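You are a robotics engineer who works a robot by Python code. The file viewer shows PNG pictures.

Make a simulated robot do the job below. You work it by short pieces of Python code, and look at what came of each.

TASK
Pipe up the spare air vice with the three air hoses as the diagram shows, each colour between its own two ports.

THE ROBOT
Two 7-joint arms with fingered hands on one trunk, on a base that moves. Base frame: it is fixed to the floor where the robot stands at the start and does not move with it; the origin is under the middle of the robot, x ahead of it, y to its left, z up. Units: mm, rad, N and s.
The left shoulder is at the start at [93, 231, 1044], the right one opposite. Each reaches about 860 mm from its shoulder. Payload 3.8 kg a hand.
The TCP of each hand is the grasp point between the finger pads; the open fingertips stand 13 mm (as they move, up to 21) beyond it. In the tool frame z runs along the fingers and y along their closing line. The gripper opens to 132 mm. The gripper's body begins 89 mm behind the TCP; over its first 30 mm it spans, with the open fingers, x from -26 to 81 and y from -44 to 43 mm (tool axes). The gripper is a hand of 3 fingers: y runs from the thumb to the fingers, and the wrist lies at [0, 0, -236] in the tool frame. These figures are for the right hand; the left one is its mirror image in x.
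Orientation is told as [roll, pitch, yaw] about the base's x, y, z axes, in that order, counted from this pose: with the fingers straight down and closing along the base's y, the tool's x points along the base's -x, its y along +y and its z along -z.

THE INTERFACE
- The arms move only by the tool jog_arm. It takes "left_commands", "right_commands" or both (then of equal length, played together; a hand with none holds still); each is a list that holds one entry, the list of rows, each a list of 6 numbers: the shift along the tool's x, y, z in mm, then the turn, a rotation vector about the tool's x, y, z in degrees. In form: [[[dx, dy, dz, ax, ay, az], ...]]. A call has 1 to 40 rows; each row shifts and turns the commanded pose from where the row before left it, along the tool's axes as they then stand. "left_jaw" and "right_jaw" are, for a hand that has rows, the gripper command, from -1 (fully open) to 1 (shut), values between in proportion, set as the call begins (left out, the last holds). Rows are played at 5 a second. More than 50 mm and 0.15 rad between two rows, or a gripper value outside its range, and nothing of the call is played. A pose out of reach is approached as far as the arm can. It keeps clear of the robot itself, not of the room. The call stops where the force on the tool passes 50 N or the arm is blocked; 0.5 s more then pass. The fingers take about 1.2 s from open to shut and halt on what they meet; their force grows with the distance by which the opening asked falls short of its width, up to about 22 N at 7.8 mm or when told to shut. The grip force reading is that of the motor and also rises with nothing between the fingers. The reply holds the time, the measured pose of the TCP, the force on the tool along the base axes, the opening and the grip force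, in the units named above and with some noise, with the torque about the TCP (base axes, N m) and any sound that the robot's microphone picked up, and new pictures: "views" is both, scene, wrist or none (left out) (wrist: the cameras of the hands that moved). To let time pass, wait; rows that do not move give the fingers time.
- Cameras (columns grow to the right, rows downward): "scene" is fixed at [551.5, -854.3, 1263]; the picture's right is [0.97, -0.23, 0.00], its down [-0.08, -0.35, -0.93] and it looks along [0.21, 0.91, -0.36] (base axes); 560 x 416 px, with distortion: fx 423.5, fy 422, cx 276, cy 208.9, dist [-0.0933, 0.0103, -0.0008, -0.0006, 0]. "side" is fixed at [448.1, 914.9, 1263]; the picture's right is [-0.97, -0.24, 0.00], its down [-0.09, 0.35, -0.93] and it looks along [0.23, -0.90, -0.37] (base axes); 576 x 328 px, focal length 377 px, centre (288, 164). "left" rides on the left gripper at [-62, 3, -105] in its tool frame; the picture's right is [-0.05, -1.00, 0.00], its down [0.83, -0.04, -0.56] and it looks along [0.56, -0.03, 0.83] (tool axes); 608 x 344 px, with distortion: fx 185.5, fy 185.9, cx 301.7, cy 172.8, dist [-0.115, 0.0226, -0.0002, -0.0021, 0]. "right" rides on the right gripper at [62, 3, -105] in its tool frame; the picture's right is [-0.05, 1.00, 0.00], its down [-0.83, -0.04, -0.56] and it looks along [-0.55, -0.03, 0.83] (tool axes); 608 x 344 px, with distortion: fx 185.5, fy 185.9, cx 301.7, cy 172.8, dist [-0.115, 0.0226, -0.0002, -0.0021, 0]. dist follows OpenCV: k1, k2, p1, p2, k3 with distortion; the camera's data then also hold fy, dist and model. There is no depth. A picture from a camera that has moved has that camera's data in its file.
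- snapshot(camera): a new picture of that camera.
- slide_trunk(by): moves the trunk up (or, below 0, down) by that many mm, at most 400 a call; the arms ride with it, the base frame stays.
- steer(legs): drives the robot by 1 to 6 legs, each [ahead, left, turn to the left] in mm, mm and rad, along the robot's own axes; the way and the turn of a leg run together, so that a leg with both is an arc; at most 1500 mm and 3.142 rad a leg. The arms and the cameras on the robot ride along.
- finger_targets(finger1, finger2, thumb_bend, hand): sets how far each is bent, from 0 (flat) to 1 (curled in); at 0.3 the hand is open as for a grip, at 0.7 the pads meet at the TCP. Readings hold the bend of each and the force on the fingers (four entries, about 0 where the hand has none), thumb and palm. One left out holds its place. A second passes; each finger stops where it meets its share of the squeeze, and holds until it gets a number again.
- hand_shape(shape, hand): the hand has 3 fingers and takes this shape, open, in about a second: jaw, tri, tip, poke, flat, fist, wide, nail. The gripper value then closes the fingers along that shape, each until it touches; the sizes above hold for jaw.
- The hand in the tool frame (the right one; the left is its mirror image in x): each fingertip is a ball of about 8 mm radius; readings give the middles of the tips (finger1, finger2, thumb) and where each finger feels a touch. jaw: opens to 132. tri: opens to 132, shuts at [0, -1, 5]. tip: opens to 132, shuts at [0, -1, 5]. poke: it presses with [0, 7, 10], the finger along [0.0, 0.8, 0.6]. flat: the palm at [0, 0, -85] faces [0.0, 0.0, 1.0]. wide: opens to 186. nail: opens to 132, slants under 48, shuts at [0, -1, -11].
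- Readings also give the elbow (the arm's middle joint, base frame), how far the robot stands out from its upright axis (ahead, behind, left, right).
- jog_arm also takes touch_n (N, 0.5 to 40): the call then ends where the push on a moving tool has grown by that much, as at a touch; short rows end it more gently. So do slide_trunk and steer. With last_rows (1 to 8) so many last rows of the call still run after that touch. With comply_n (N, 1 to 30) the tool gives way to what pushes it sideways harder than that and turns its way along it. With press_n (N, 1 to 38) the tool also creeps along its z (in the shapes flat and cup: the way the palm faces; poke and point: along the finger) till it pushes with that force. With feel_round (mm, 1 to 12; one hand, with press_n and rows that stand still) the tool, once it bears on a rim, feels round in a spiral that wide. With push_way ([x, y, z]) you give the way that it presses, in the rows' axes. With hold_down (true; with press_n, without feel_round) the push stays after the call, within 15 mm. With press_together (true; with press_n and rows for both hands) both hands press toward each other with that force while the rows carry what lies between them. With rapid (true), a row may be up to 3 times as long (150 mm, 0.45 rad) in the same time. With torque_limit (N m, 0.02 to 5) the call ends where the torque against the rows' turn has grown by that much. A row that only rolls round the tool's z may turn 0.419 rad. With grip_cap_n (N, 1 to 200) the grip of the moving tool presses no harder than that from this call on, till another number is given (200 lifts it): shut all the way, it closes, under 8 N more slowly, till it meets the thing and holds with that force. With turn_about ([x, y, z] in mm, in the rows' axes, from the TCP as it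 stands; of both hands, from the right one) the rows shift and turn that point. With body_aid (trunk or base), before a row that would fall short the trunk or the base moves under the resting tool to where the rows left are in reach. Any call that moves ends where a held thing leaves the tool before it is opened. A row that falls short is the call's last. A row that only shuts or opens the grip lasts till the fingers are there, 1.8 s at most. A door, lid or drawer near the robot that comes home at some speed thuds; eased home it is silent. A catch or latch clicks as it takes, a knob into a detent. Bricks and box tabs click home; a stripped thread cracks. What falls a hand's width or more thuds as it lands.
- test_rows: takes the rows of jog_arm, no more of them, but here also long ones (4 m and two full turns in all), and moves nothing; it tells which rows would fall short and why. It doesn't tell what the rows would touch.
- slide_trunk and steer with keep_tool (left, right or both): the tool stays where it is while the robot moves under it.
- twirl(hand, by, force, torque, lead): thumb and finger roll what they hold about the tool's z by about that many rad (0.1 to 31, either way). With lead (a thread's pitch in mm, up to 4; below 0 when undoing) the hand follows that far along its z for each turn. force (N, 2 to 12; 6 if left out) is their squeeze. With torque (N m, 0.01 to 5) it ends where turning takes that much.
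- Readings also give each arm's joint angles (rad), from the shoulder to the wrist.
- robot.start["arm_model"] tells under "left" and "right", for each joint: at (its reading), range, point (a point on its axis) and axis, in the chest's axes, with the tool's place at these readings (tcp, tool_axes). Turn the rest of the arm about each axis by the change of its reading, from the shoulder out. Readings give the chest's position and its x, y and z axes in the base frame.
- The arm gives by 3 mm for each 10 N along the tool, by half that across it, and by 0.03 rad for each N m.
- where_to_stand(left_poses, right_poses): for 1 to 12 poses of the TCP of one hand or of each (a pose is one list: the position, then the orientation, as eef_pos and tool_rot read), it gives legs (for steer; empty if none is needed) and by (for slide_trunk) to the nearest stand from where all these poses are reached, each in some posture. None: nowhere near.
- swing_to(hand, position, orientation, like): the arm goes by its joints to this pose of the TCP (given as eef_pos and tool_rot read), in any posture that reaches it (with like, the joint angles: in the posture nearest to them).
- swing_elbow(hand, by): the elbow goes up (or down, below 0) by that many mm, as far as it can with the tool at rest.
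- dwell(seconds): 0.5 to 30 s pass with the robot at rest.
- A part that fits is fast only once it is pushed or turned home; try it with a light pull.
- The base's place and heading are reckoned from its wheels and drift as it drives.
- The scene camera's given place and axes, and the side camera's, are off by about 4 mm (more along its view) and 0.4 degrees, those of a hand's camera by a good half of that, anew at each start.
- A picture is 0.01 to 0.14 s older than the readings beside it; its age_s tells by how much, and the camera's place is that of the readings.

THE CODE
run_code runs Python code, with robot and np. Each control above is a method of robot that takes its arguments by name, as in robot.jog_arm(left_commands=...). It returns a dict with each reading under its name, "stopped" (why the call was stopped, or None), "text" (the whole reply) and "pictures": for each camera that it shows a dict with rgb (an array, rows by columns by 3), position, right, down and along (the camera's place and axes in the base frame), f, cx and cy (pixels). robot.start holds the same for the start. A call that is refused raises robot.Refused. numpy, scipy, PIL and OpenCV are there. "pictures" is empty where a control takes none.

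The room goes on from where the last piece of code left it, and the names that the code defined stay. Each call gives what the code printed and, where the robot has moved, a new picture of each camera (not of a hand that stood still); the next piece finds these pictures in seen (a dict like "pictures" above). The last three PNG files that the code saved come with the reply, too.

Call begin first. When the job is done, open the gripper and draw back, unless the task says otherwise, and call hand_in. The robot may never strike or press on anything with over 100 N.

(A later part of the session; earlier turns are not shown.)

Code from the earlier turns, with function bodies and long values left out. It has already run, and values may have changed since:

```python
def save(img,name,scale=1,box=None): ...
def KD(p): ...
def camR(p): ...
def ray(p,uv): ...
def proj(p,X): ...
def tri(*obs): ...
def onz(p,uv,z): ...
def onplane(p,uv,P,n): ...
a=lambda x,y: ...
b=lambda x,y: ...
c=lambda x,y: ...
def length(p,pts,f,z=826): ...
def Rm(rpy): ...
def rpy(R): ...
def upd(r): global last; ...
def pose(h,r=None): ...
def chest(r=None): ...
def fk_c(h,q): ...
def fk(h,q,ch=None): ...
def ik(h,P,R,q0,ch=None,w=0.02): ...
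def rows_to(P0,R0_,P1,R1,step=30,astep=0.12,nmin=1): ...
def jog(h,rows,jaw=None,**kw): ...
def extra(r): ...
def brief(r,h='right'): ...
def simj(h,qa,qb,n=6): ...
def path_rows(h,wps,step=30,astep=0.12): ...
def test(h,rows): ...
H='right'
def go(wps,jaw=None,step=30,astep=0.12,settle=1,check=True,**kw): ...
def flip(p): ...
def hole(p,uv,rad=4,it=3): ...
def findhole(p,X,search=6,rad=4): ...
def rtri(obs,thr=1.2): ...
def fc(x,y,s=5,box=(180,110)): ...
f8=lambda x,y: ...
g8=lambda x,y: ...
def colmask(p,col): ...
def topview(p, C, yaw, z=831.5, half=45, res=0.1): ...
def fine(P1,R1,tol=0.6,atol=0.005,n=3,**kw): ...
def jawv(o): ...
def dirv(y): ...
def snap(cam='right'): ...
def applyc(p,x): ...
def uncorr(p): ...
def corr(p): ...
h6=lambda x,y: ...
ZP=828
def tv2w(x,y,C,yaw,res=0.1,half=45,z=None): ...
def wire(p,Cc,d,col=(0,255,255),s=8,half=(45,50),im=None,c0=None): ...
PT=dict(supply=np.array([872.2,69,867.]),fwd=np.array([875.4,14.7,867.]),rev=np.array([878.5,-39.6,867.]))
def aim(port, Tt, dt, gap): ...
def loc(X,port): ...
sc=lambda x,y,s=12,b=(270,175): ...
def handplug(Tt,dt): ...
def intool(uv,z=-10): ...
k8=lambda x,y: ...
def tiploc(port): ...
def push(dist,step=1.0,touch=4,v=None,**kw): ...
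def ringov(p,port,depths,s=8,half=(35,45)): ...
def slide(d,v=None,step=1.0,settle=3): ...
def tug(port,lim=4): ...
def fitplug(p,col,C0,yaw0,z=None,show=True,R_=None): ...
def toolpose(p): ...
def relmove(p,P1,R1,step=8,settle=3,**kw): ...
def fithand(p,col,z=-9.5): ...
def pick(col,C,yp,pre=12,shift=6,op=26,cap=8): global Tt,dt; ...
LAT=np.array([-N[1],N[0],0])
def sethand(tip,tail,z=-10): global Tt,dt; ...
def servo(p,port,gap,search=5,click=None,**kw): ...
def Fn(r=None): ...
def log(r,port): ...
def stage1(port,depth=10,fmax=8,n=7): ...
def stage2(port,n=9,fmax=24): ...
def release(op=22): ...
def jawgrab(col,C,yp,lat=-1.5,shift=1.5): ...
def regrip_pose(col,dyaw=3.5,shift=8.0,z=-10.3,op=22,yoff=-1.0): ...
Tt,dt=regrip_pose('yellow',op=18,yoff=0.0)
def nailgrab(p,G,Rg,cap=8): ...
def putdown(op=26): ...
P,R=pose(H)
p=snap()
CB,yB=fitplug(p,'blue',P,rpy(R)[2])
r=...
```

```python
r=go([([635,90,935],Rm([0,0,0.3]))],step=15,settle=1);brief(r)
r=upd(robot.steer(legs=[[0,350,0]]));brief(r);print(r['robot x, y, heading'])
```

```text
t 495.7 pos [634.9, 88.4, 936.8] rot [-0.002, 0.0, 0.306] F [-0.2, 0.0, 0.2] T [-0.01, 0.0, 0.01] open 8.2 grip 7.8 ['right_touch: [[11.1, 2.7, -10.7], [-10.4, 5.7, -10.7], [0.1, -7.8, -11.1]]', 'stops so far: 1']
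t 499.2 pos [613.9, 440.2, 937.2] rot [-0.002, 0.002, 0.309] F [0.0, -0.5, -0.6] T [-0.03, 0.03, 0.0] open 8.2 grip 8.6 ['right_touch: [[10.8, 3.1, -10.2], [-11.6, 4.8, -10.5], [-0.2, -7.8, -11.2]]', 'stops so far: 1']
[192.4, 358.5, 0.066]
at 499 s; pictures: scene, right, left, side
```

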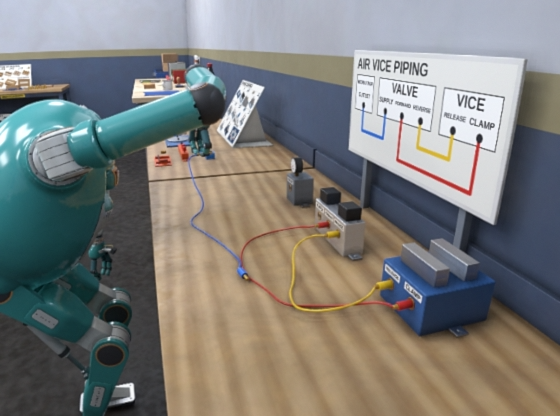

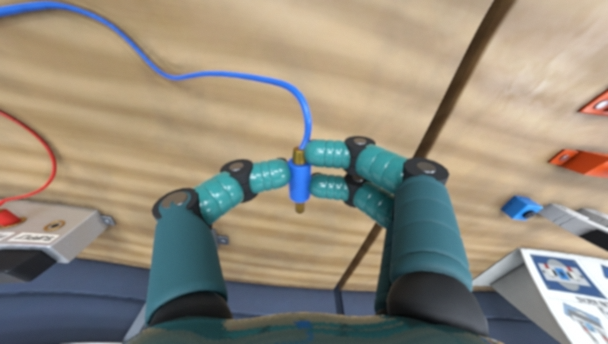

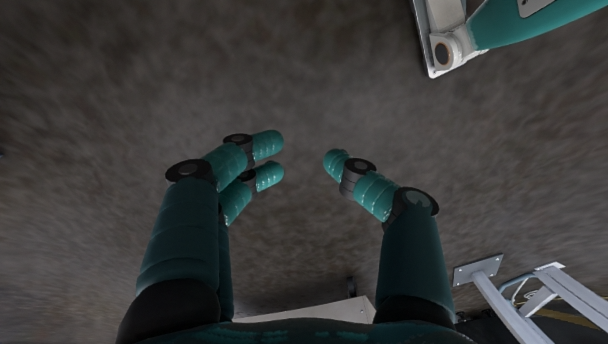

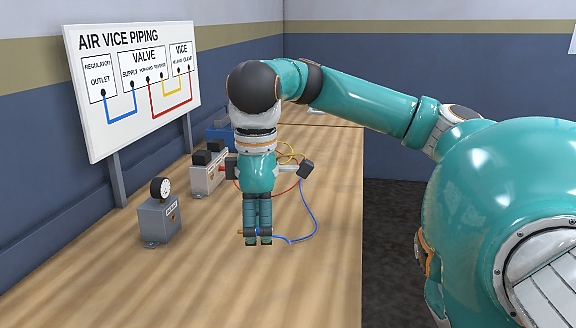

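```python
r=go([([605,450,900],Rm([0,0,0.35]))],step=15,settle=1);brief(r)
r=upd(robot.steer(legs=[[0,150,0]]));brief(r);print(r['robot x, y, heading'])
```

```text
t 500.1 pos [603.4, 447.2, 901.7] rot [0.0, -0.001, 0.346] F [1.0, -0.5, -0.8] T [-0.02, -0.03, -0.02] open 8.2 grip 8.1 ['right_touch: [[11.0, 2.6, -10.9], [-10.8, 4.3, -10.6], [0.4, -8.5, -11.6]]', 'stops so far: 1']
t 502.4 pos [594.7, 600.4, 902.3] rot [-0.001, -0.001, 0.343] F [0.2, -0.1, -0.8] T [0.0, 0.04, -0.02] open 7.8 grip 8.0 ['right_touch: [[11.2, 2.3, -11.2], [-11.1, 5.7, -10.9], [-0.2, -7.8, -10.6]]', 'stops so far: 1']
[187.5, 511.8, 0.065]
at 503 s; pictures: scene, right, left, side
```

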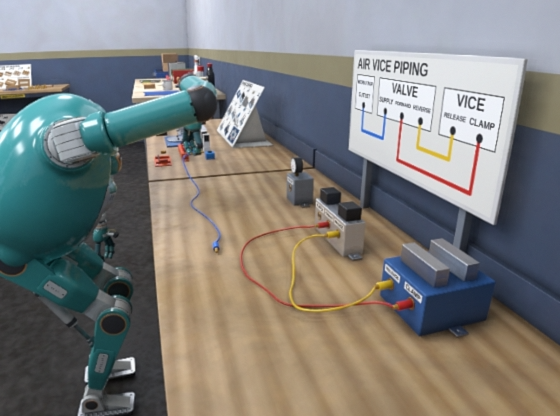

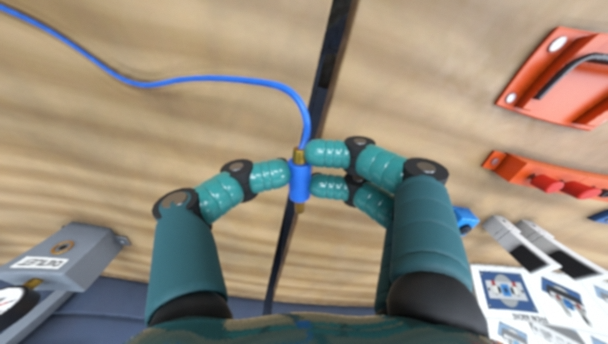

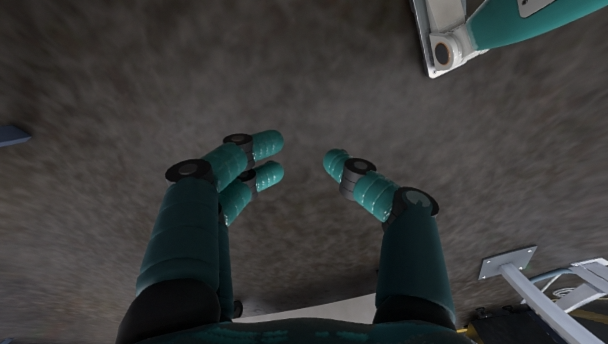

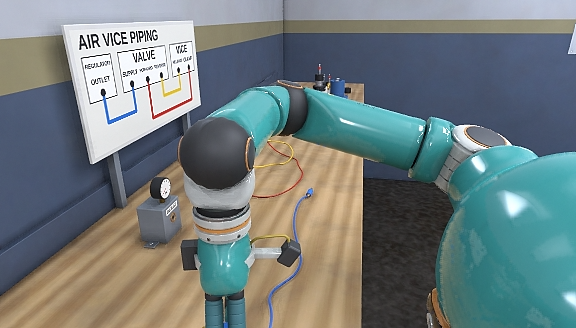

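```python
PT['outlet']=np.array([863,303,866.])
P1,R1=aim(PT['outlet'],Tt,dt,60)
r=go([([720,520,915],Rm([0,0,0.25])),([755,380,905],R1),(P1+[0,25,15],R1)],step=15,astep=0.07,settle=3);brief(r);pa=snap()
h=findhole(pa,PT['outlet'],search=9,rad=3.3);X=onz(pa,h,866);print(X)
P1,R1=aim(X,Tt,dt,26)
r=go([(P1+[0,-3,0],R1)],step=8,astep=0.06,settle=3);brief(r);pb=snap()
hs=[(p_,findhole(p_,X,search=5,rad=3.5)) for p_ in (pa,pb)];print(tri(*hs),[onz(*o,866) for o in hs])
save(flip(pb),'a.png',8,(230,70,380,210))
save(np.hstack([flip(pa)[0:140,220:400],flip(pb)[0:140,220:400]]),'b.png',4)
q=snap('side');save(q['rgb'],'c.png',8,(125,130,245,260))
```

```text
t 512.6 pos [768.9, 325.0, 869.8] rot [-0.005, 0.009, 0.108] F [-0.13, -0.46, -0.06] T [0.0, 0.0, -0.03] open 7.8 grip 7.9 ['right_touch: [[10.5, 2.4, -10.3], [-11.0, 5.4, -11.1], [-0.6, -7.6, -11.1]]', 'stops so far: 1']
[859.3 306.3 866. ]
t 514.5 pos [800.1, 301.3, 855.7] rot [0.003, -0.004, 0.108] F [0.05, -0.19, -0.23] T [0.03, 0.03, 0.0] open 7.8 grip 8.2 ['right_touch: [[11.6, 2.8, -10.1], [-11.4, 5.2, -10.9], [-0.2, -8.7, -11.1]]', 'stops so far: 1']
(array([860.7, 306.2, 865.3]), array([0.3, 0.3])) [array([859.3, 306.3, 866. ]), array([860.2, 306.3, 866. ])]
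at 515 s; pictures: scene, right, side, a.png, b.png, c.png
```

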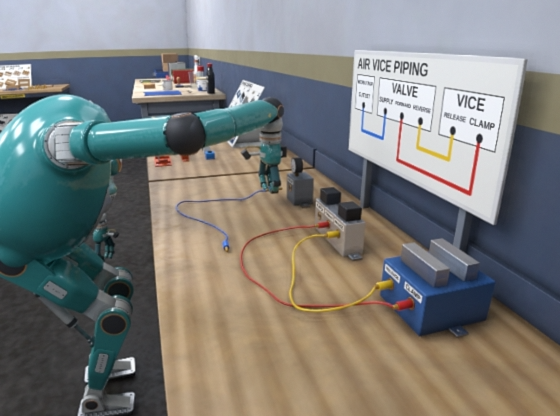

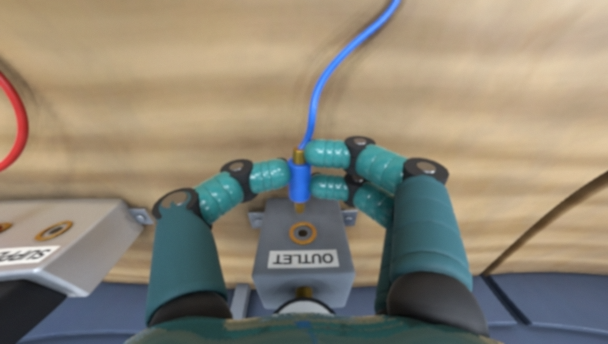

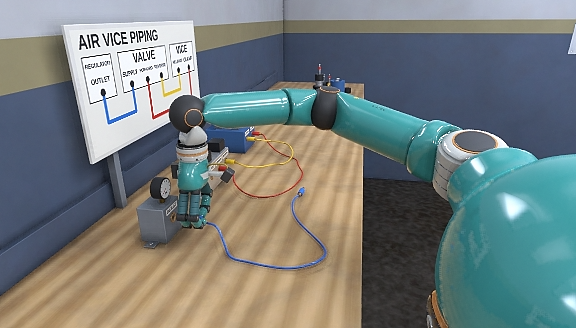

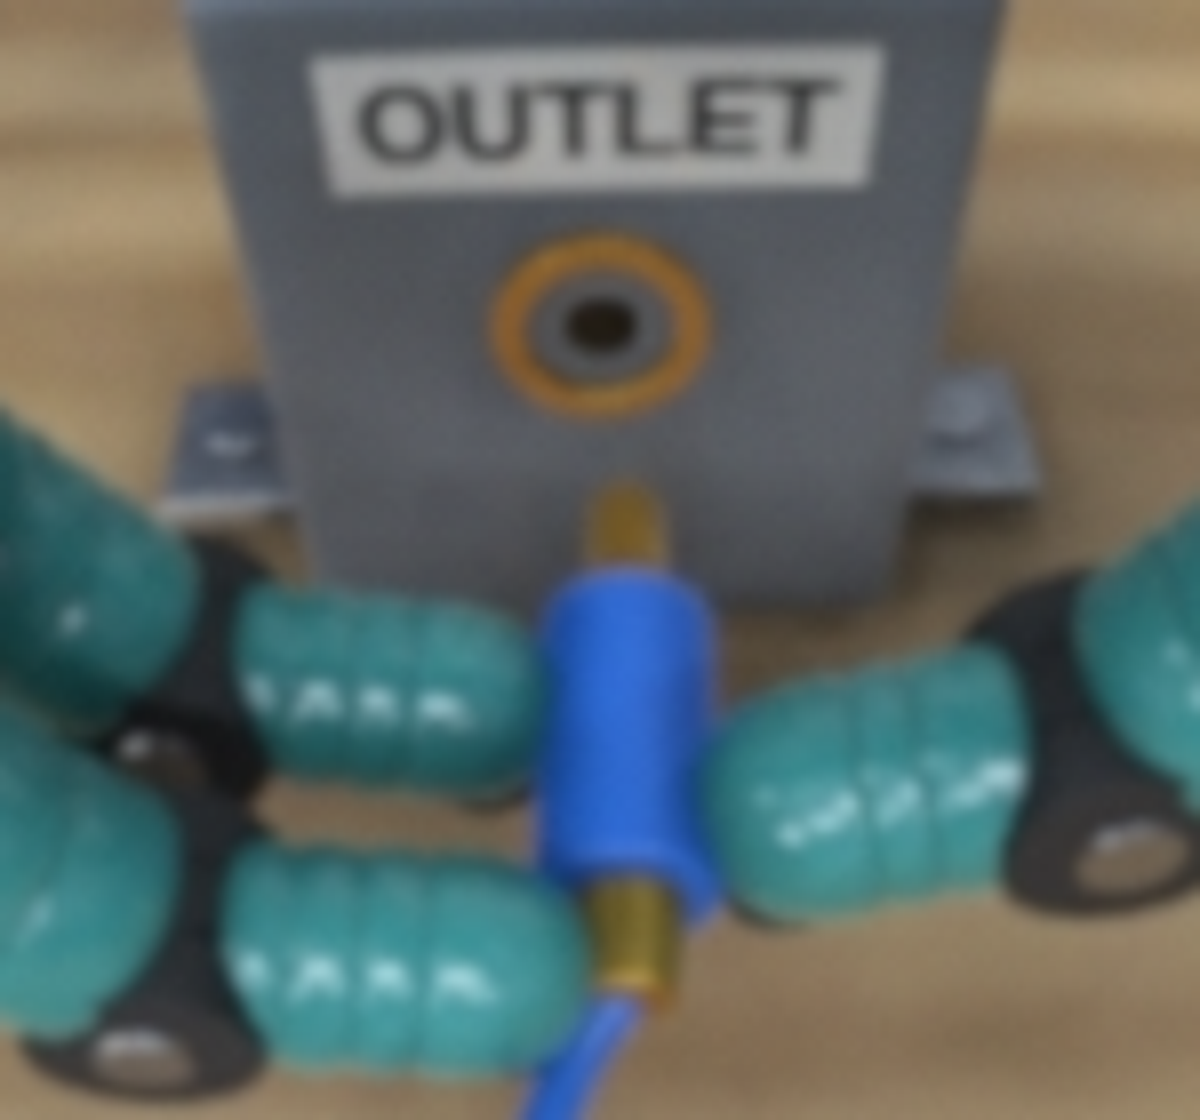

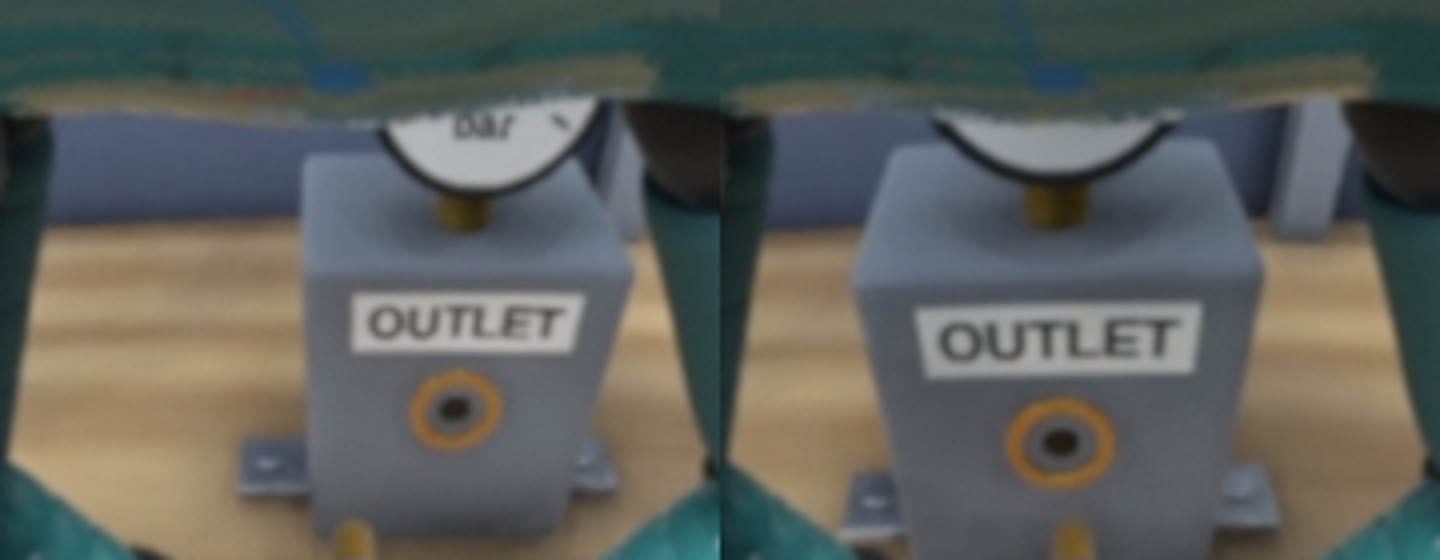

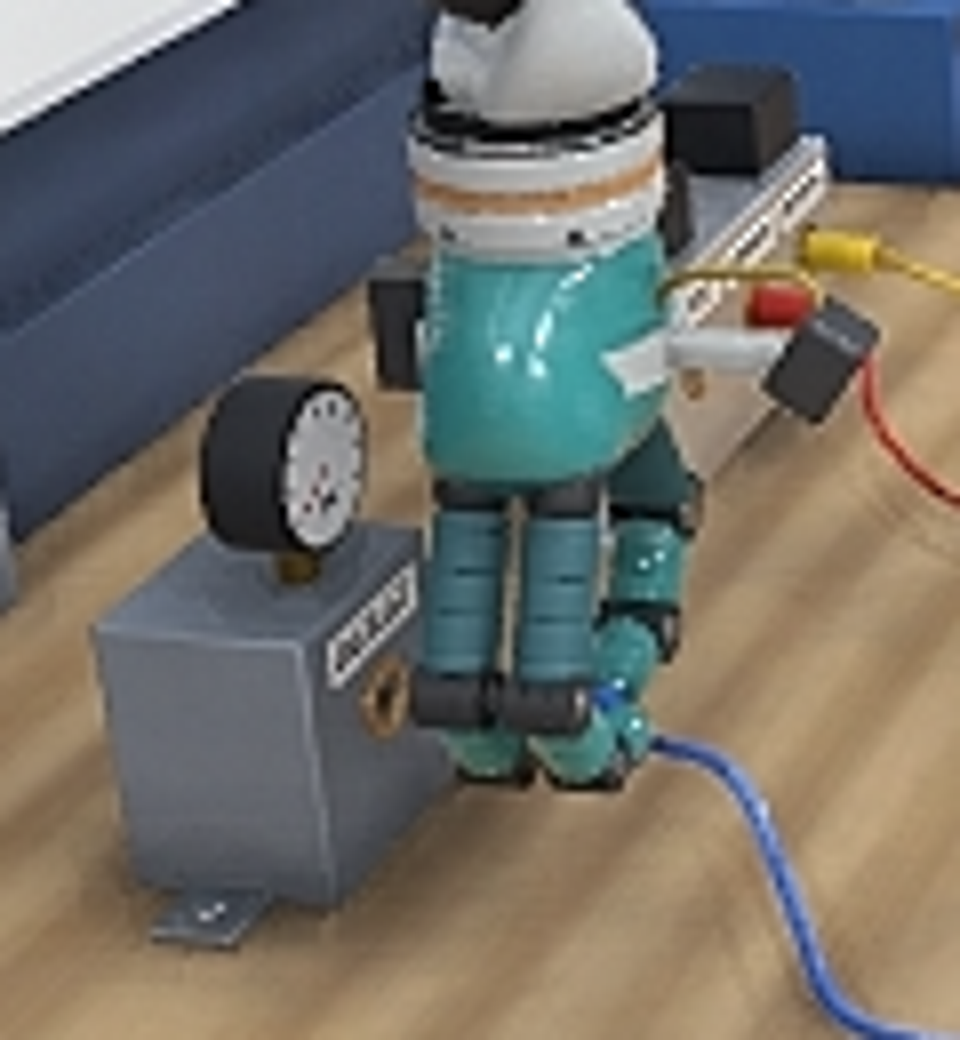

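```python
sd=lambda x,y:(125+(x+.5)/8-.5,130+(y+.5)/8-.5)
O=np.array([857.8,292.9,869.])  # outlet as the fixed cameras see it
Oq=onplane(q,sd(385,697),O,LAT)
for n,uv,off in [('gauge top',(335,381),0),('gauge centre',(325,465),0),('gauge bottom',(315,550),0),('box low front',(380,388),0),('box low front',(380,388),10),('box low front',(380,388),18),('box top front',(368,280),10),('palm front',(420,400),0),('palm front',(420,400),20),('tail',(650,742),-3)]:
    print(n,off,loc(onplane(q,sd(*uv),O+off*LAT,LAT),Oq))
print(tiploc(PT['outlet']))
q2=snap('scene');save(q2['rgb'],'c.png',12,(245,130,325,210))
```

```text
gauge top 0 [ 2.7  0.  91. ]
gauge centre 0 [ 8.6  0.  67. ]
gauge bottom 0 [14.6  0.  42. ]
box low front 0 [-9.5  0.  90. ]
box low front 10 [-15.1  10.   94.8]
box low front 18 [-19.6  18.   98.6]
box top front 10 [-15.4  10.  123.8]
palm front 0 [-20.1  -0.   87.6]
palm front 20 [-31.   20.   97.1]
tail -3 [-72.5  -3.   -7.5]
[-29.    1.   -0.7]
at 515 s; pictures: c.png
```

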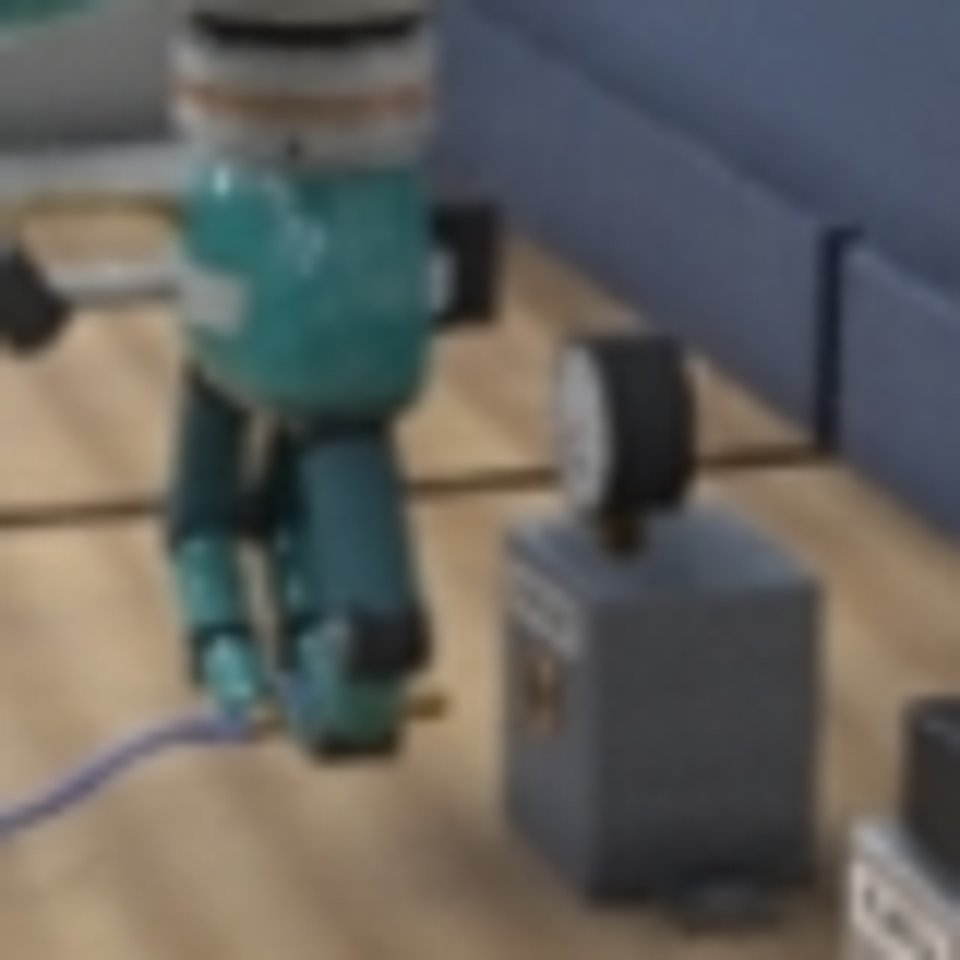

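```python
sethand((626,503),(636,985),-10.7)
PT['outlet']=np.array([860.5,306.3,865.6])
r,X=servo(pb,PT['outlet'],13,touch_n=3);pd_=snap()
r,X=servo(pd_,X,4,touch_n=3);brief(r);PT['outlet']=X;log(r,X)
p=snap();save(flip(p),'b.png',10,(255,90,355,200))
dz=tiploc(X)[2]
if abs(dz)>0.8: r=slide(-dz*0.6,v=[0,0,1],settle=1)
if not r['stopped']: r=stage1(PT['outlet'],depth=7,n=7)
p=snap();save(flip(p),'a.png',8,(230,90,380,210))
q2=snap('scene');save(q2['rgb'],'c.png',12,(255,130,325,210))
```

```text
Tt [-33.4  -2.6 -10.7] len 46.9 yaw -2.5
hole seen [860.8 306.3 865.6] off [ 0.3 -0.   0. ]
hole seen [858.5 307.  865.6] off [-2.3  0.7  0. ]
t 517.1 pos [821.8, 303.8, 856.7] rot [-0.006, 0.0, 0.099] F [0.04, 0.06, 0.06] T [-0.02, -0.03, 0.02] open 7.8 grip 8.0 ['right_touch: [[11.4, 2.8, -9.9], [-10.8, 4.8, -10.5], [-0.4, -8.6, -10.8]]', 'stops so far: 1']
  tip [-3.4 -2.2  1.8] F [0.04, 0.06, 0.06] T [-0.02, -0.03, 0.02] ['right_touch: [[11.4, 2.8, -9.9], [-10.8, 4.8, -10.5], [-0.4, -8.6, -10.8]]']
  tip [-0.7 -1.3 -0.1] F [0.42, 0.5, -0.36] T [-0.03, -0.02, 0.0] ['right_touch: [[10.9, 2.5, -10.3], [-11.3, 5.6, -10.5], [-0.6, -7.7, -11.4]]']
  tip [ 2.  -1.3  0.3] F [-0.01, -0.39, -0.66] T [0.0, 0.0, 0.0] ['right_touch: [[11.3, 3.4, -10.0], [-11.0, 5.6, -11.3], [0.7, -8.0, -11.0]]']
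  tip [ 2.6 -0.9 -0.4] F [-0.87, -0.11, 0.02] T [0.03, -0.01, -0.03] ['right_touch: [[11.1, 2.8, -10.0], [-11.1, 5.5, -11.0], [0.2, -8.1, -10.6]]']
  tip [ 4.1 -0.8  0.7] F [-3.74, -0.06, 0.56] T [-0.01, -0.07, -0.01] ['right_touch: [[9.5, 3.6, -9.6], [-11.2, 5.0, -10.8], [-0.4, -7.8, -11.4]]']
  tip [ 4.4 -1.9 -1. ] F [-5.31, -1.02, 0.41] T [0.03, -0.07, -0.01] ['right_touch: [[10.4, 4.4, -9.7], [-10.7, 5.4, -10.4], [-1.1, -7.9, -11.6]]']
  tip [ 7.8 -1.7 -0.9] F [-3.58, -0.21, 0.24] T [-0.01, -0.06, -0.03] ['right_touch: [[9.8, 3.2, -10.1], [-11.3, 5.0, -11.8], [0.0, -8.1, -11.1]]']
at 524 s; pictures: scene, right, side, b.png, a.png, c.png
```

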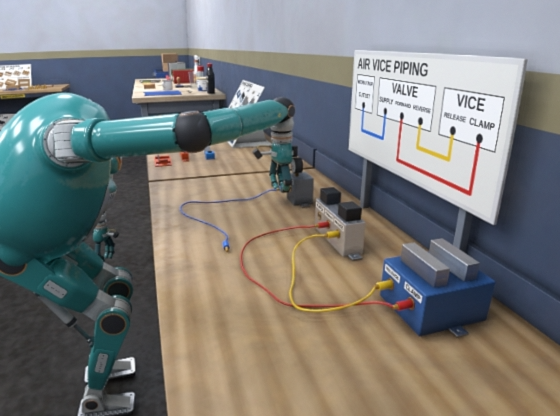

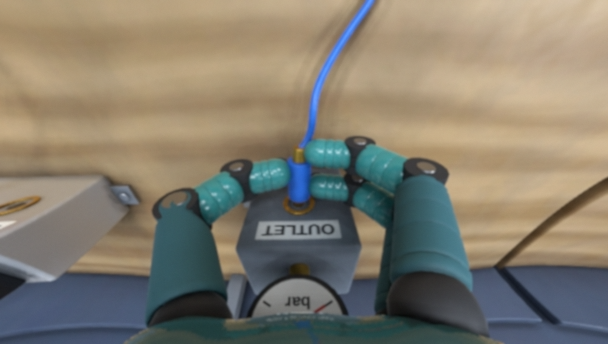

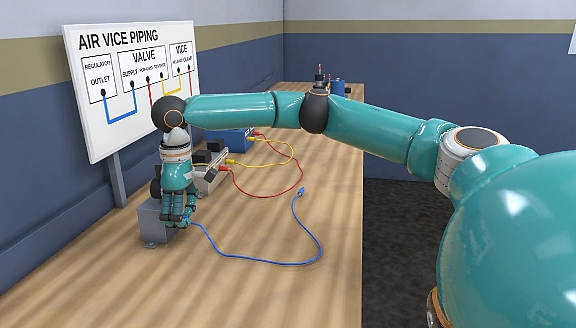

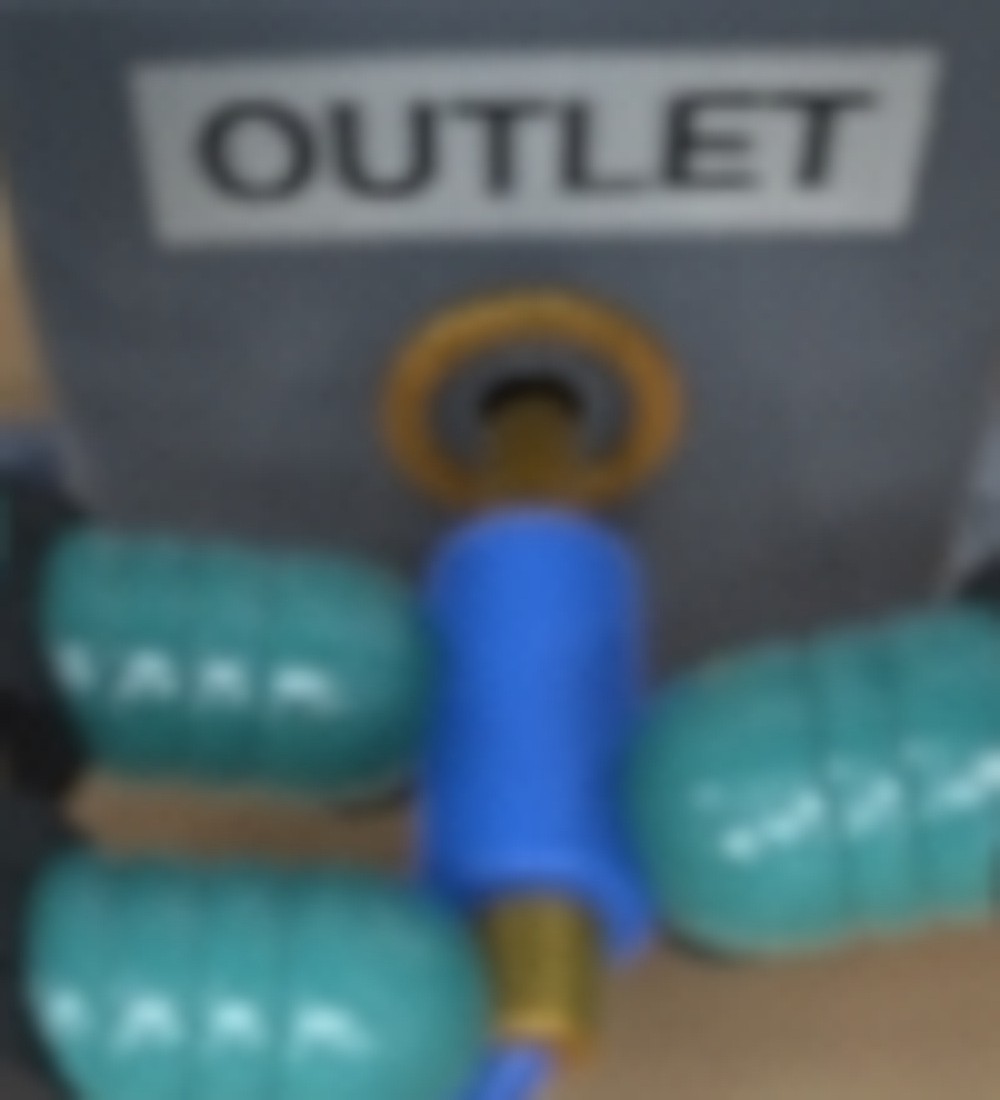

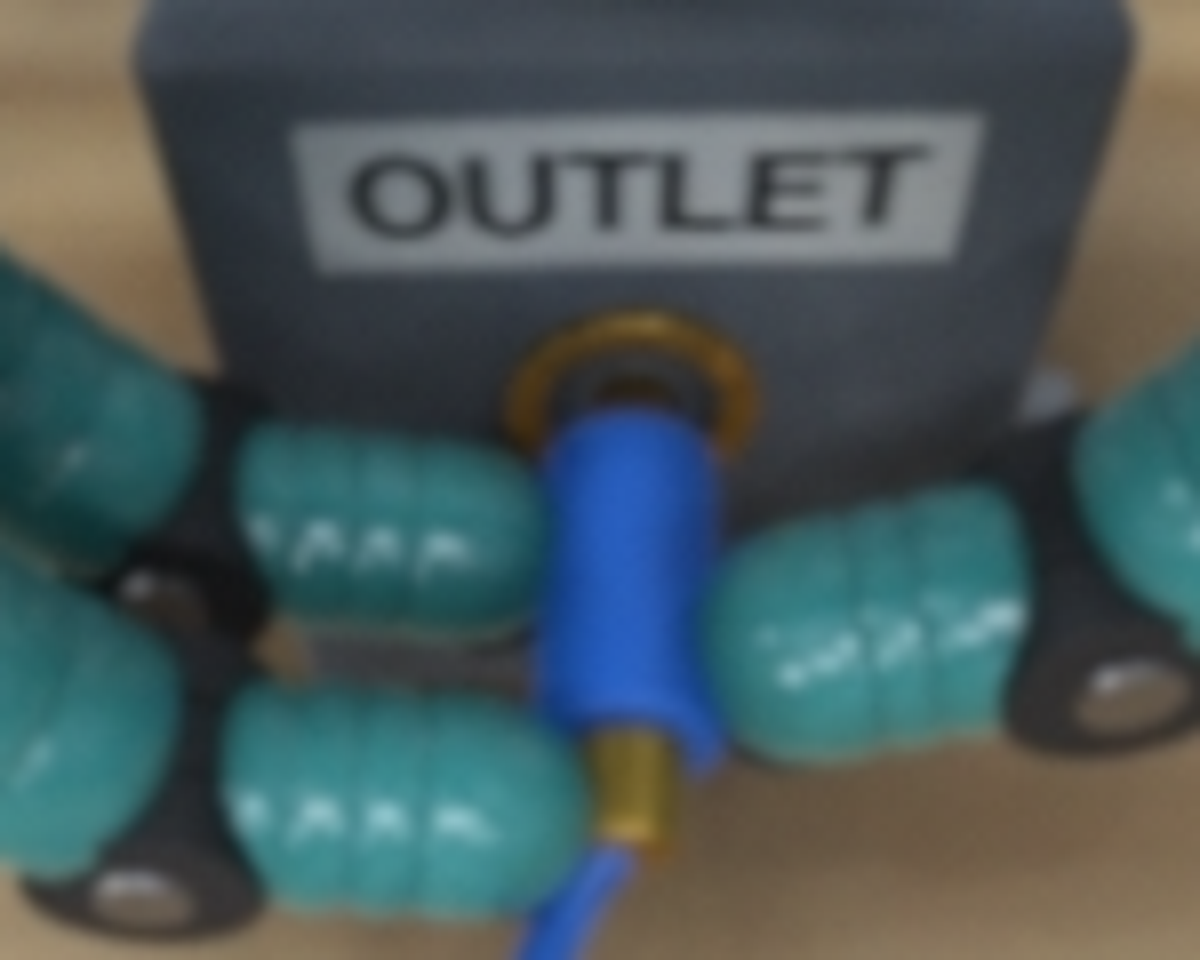

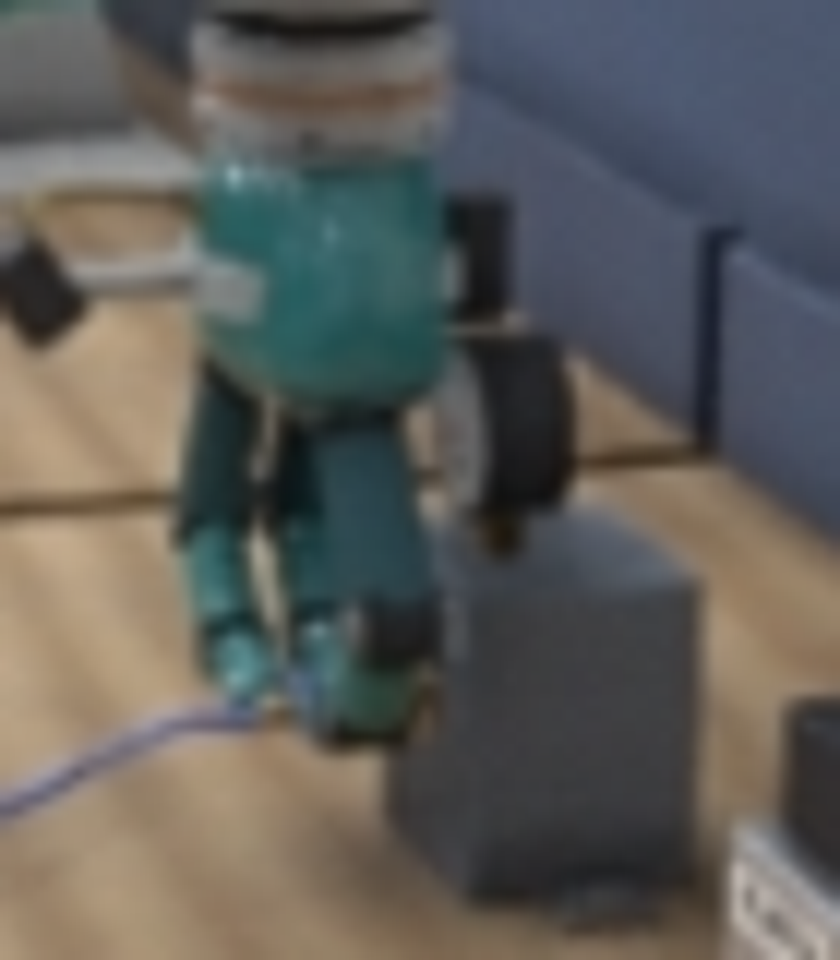

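```python
def stage2(port,n=9,fmax=22):
    r=jog(H,[[0]*6]*8,jaw=1,grip_cap_n=20);log(r,port);p0=snap();ok=False
    for i in range(n):
        r=push(2,touch=9);log(r,port)
        if 'snap' in r['text']: ok=True;break
        if r['stopped'] or Fn(r)<-fmax or abs(r['right_torque'][1])>0.014*abs(Fn(r))+0.09 or 'leant' in r['text']:break
    p1=snap();ims=[p0,p1]
    if ok:
        r=tug(port);ims.append(snap())
        r=slide(2);log(r,port)
    save(np.hstack([flip(x)[110:210,265:345] for x in ims]),'a.png',6)
    return ok
print(stage2(PT['outlet']))
```

```text
tip [ 7.9 -1.9 -0.8] F [-3.49, -0.81, 0.6] T [0.03, -0.05, -0.01] ['right_touch: [[11.1, 4.4, -8.8], [-11.3, 5.1, -10.6], [-0.2, -8.1, -10.2]]']
  tip [ 8.5 -1.6  0.5] F [-7.71, -1.12, 0.51] T [0.0, -0.07, 0.01] ['right_touch: [[9.8, 4.1, -10.1], [-11.2, 4.8, -11.0], [0.0, -8.4, -10.0]]']
  tip [ 9.7 -1.   0.2] F [-9.65, -0.56, 0.36] T [0.01, -0.13, -0.01] ['right_touch: [[9.7, 4.5, -11.3], [-11.4, 5.9, -10.5], [0.4, -8.4, -10.1]]']
  tip [10.9 -2.4  0.4] F [-11.84, -0.9, 0.56] T [0.05, -0.1, -0.01] ['right_touch: [[9.2, 3.9, -9.6], [-11.0, 4.9, -10.7], [0.0, -7.7, -9.8]]']
  tip [12.3 -0.8  0.5] F [-14.47, -1.22, 0.51] T [0.01, -0.1, -0.04] ['right_touch: [[10.0, 3.6, -9.8], [-10.3, 5.0, -10.9], [-0.1, -7.8, -10.4]]']
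  tip [15.1 -1.2  0.4] F [-11.54, -1.05, 0.82] T [0.03, -0.14, 0.01] ['right_touch: [[10.1, 4.2, -10.0], [-10.8, 4.9, -10.8], [0.2, -7.9, -10.7]]', 'heard: snap']
  tip [15.  -1.2  0.2] F [-7.35, -1.45, 1.5] []
  tip [14.7 -1.3  0.2] F [-1.99, -0.49, 1.71] []
  tip [13.7 -1.4  0.2] F [2.8, -1.17, 2.41] []
  tip [13.5 -1.3  0.2] F [5.22, -0.72, 2.26] []
  tip [13.6 -1.3  0.1] F [3.53, -0.8, 2.52] T [0.0, 0.05, -0.01] ['right_touch: [[11.1, 2.9, -10.0], [-11.8, 4.5, -10.6], [0.4, -7.9, -10.8]]']
True
at 536 s; pictures: scene, right, side, a.png
```

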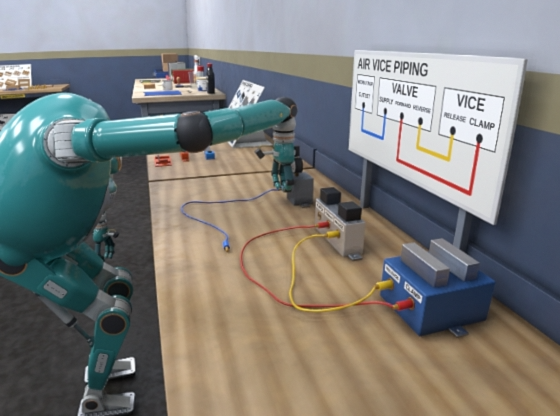

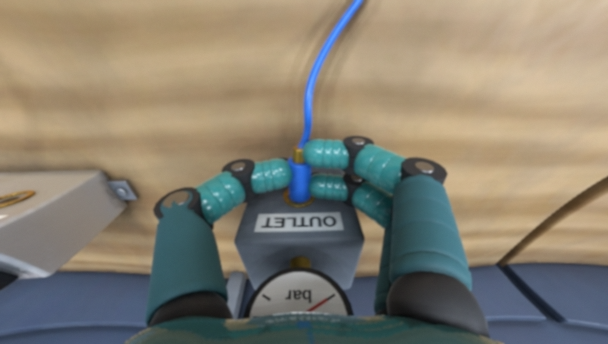

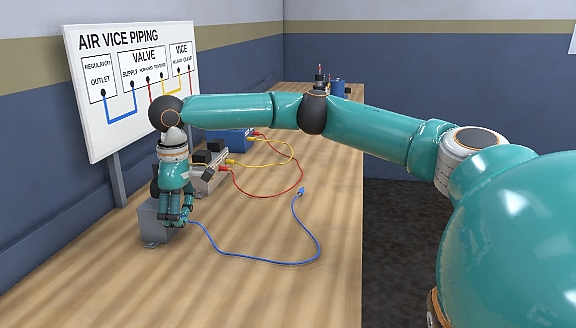

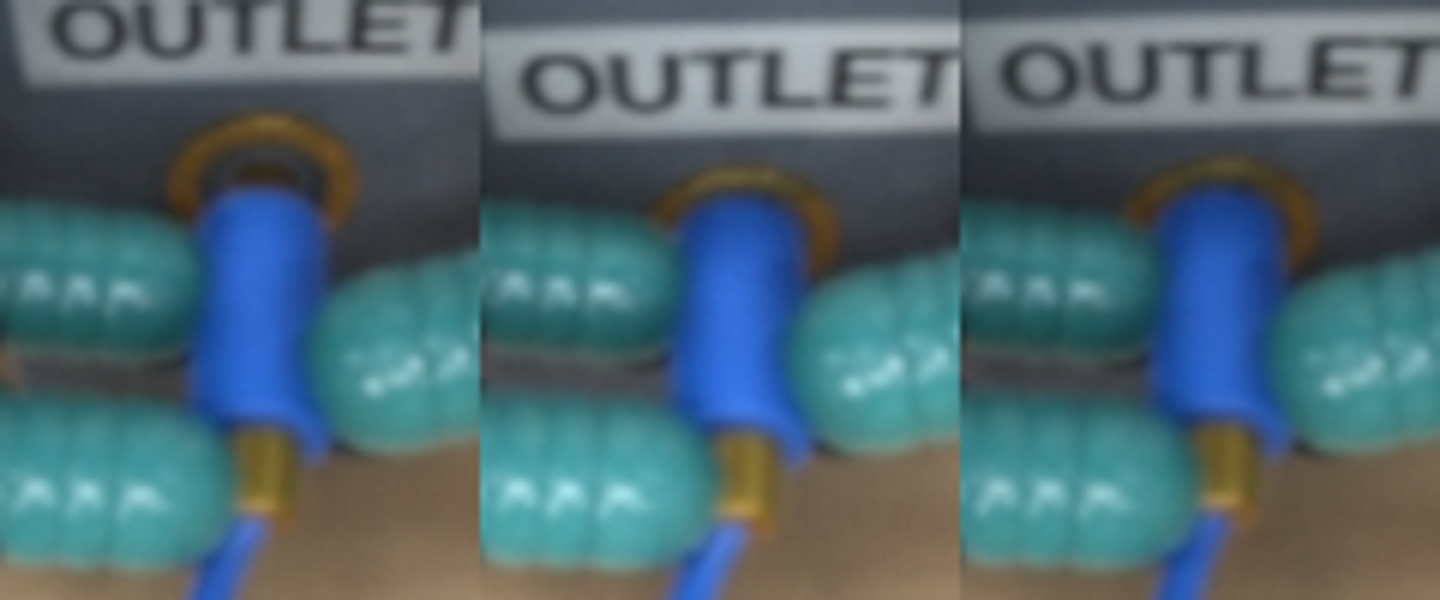

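```python
r=slide(1.0)
p=release(op=22);save(flip(p),'b.png',6,(230,90,380,210))
r=go([([700,270,930],Rm([0,0,-0.6]))],step=20,astep=0.12)
r=upd(robot.steer(legs=[[0,-190,0]]));print(r['robot x, y, heading'])
q=snap('scene');Cb=onz(q,(226.5,244),ZP+2);print(Cb);Cb=Cb+[3,12,0]
ya=np.radians(-92)
r=go([(np.array([Cb[0],Cb[1],875])-10*dirv(ya),Rm([0,0,ya]))],jaw=jawv(40),step=20,settle=3);brief(r);print(r['right_joint angles'],r['right_elbow'])
p=snap();CA,yA=fitplug(p,'blue',Cb,ya);print(CA,yA)
save(wire(p,CA,dirv(yA),col=(255,255,0)),'a.png')
```

```text
t 538.8 pos [839.9, 306.2, 852.7] rot [-0.005, 0.0, 0.096] F [0.02, -0.2, 0.65] T [-0.01, 0.01, 0.0] open 22.8 grip 0.1 ['stops so far: 1']
t 541.6 pos [815.4, 303.1, 908.0] rot [-0.005, -0.001, 0.1] F [0.6, -0.2, -0.3] T [0.01, 0.03, 0.03] open 22.8 grip 0.1 ['stops so far: 1']
[197.0, 326.1, 0.064]
[639.  35. 830.]
t 548.5 pos [641.9, 56.9, 877.3] rot [-0.004, -0.001, -1.605] F [-0.28, 0.31, -0.06] T [0.02, -0.04, 0.0] open 38.7 grip 0.0 ['stops so far: 1']
[2.023, 1.696, -1.286, 2.161, 1.843, -1.553, 1.037] [457.4, -177.0, 1108.5]
[642.6  43.1 828. ] -1.5821136066784731
at 549 s; pictures: scene, right, left, side, b.png, a.png
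```

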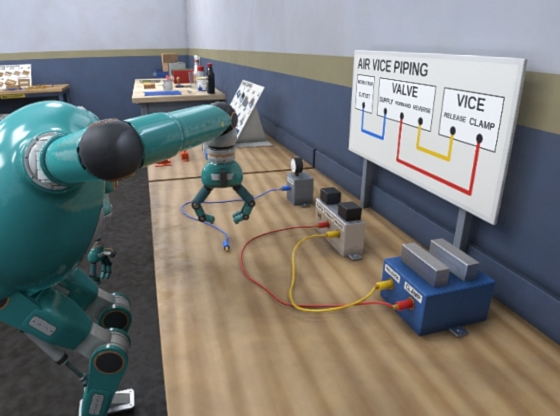

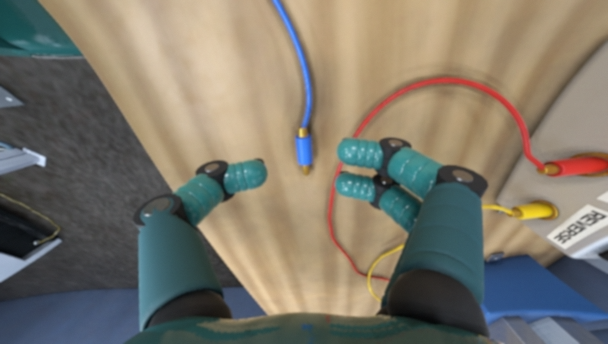

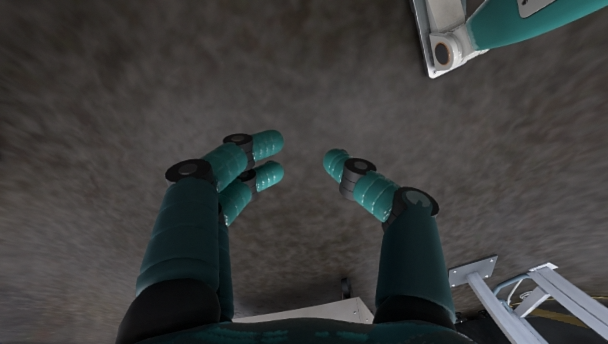

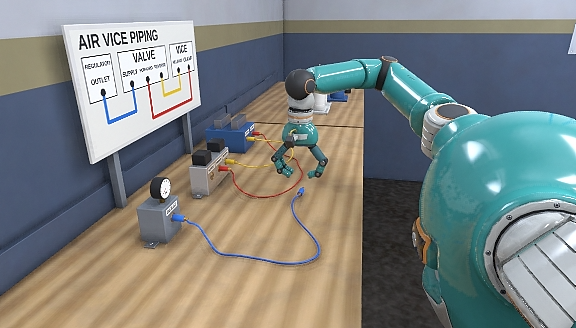

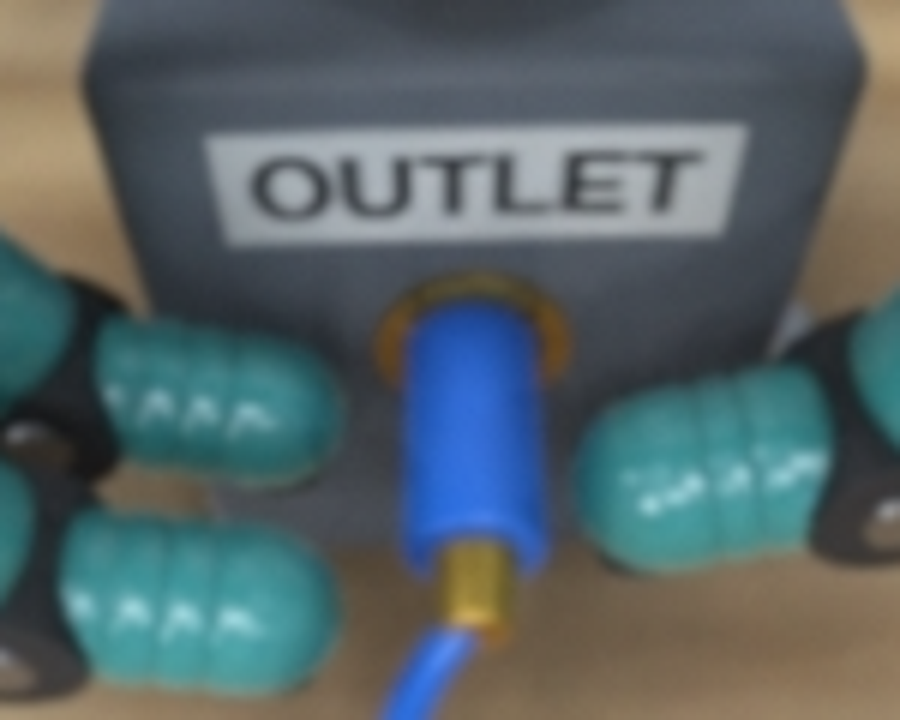

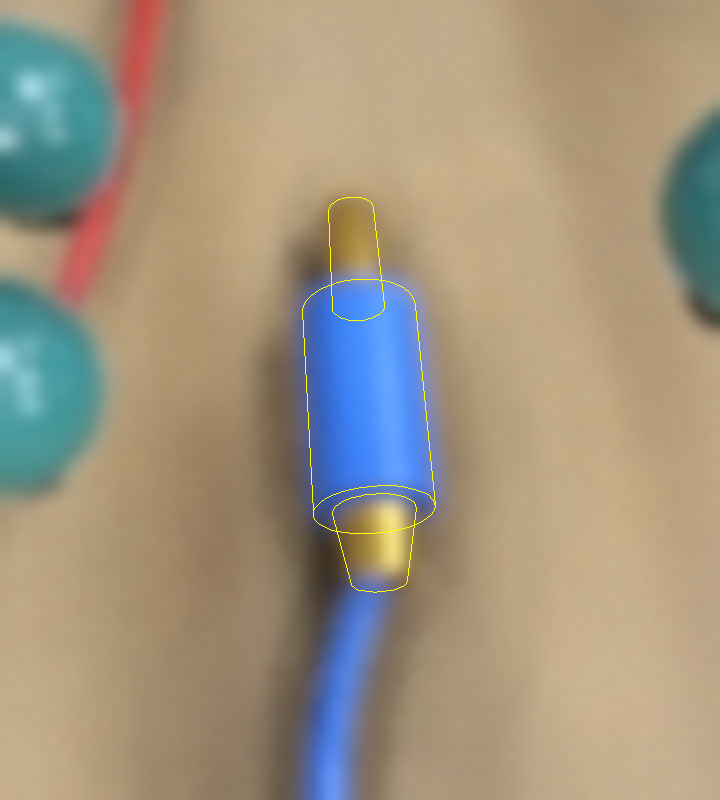

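```python
for uv in [(357,133),(340,163),(375,110)]: print(onz(p,uv,823)-CA)
pick('blue',CA,yA,pre=4,shift=6.5,op=24)
```

```text
[49.3  9.6 -5. ]
[ 34.5 -21.   -5. ]
[63.7 29.7 -5. ]
t 551.3 pos [641.3, 49.2, 827.0] rot [0.002, 0.005, -1.518] F [0.32, 0.06, 0.12] T [0.03, 0.0, 0.0] open 24.3 grip 0.0 ['stops so far: 1']
refit [642.3  42.2 828. ] -1.5781760622808105 corr [ 1.3 -1.4  0.9]
t 553.9 pos [643.3, 48.5, 817.4] rot [-0.003, 0.003, -1.502] F [0.9, 0.0, 1.1] T [-0.02, 0.01, 0.01] open 24.3 grip 0.0 ['right_touch: [-, [-11.6, 17.1, -3.7], -]', 'stops so far: 1', "stopped in row 6 (right hand): the force on the tool changed by as much as was asked; the commanded pose now lies on the row's line, as far along as the tool got"]
t 557.2 pos [642.1, 49.3, 816.5] rot [-0.003, 0.003, -1.502] F [0.46, -0.15, 2.76] T [0.02, -0.02, -0.02] open 8.1 grip 7.7 ['right_touch: [[11.4, 5.5, -8.9], [-11.3, 7.3, -9.2], [-0.1, -8.2, -10.5]]', 'stops so far: 1']
t 558.7 pos [642.3, 49.4, 833.0] rot [-0.005, 0.003, -1.502] F [0.13, -0.07, -0.35] T [0.0, 0.02, 0.02] open 7.5 grip 7.9 ['right_touch: [[11.1, 3.6, -10.0], [-10.9, 6.1, -10.5], [0.1, -7.5, -11.1]]', 'stops so far: 1']
[[11.9, 10.7, -11.4], [-11.9, 11.9, -11.0], [0.2, -13.1, -12.1]] [2.9, 3.3, 0.0, 0.0, 6.2, 0.1]
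in hand: centre [-8.6 -0.9 -9.5] yaw deg -4.8
at 559 s; pictures: scene, right, side, a.png
```

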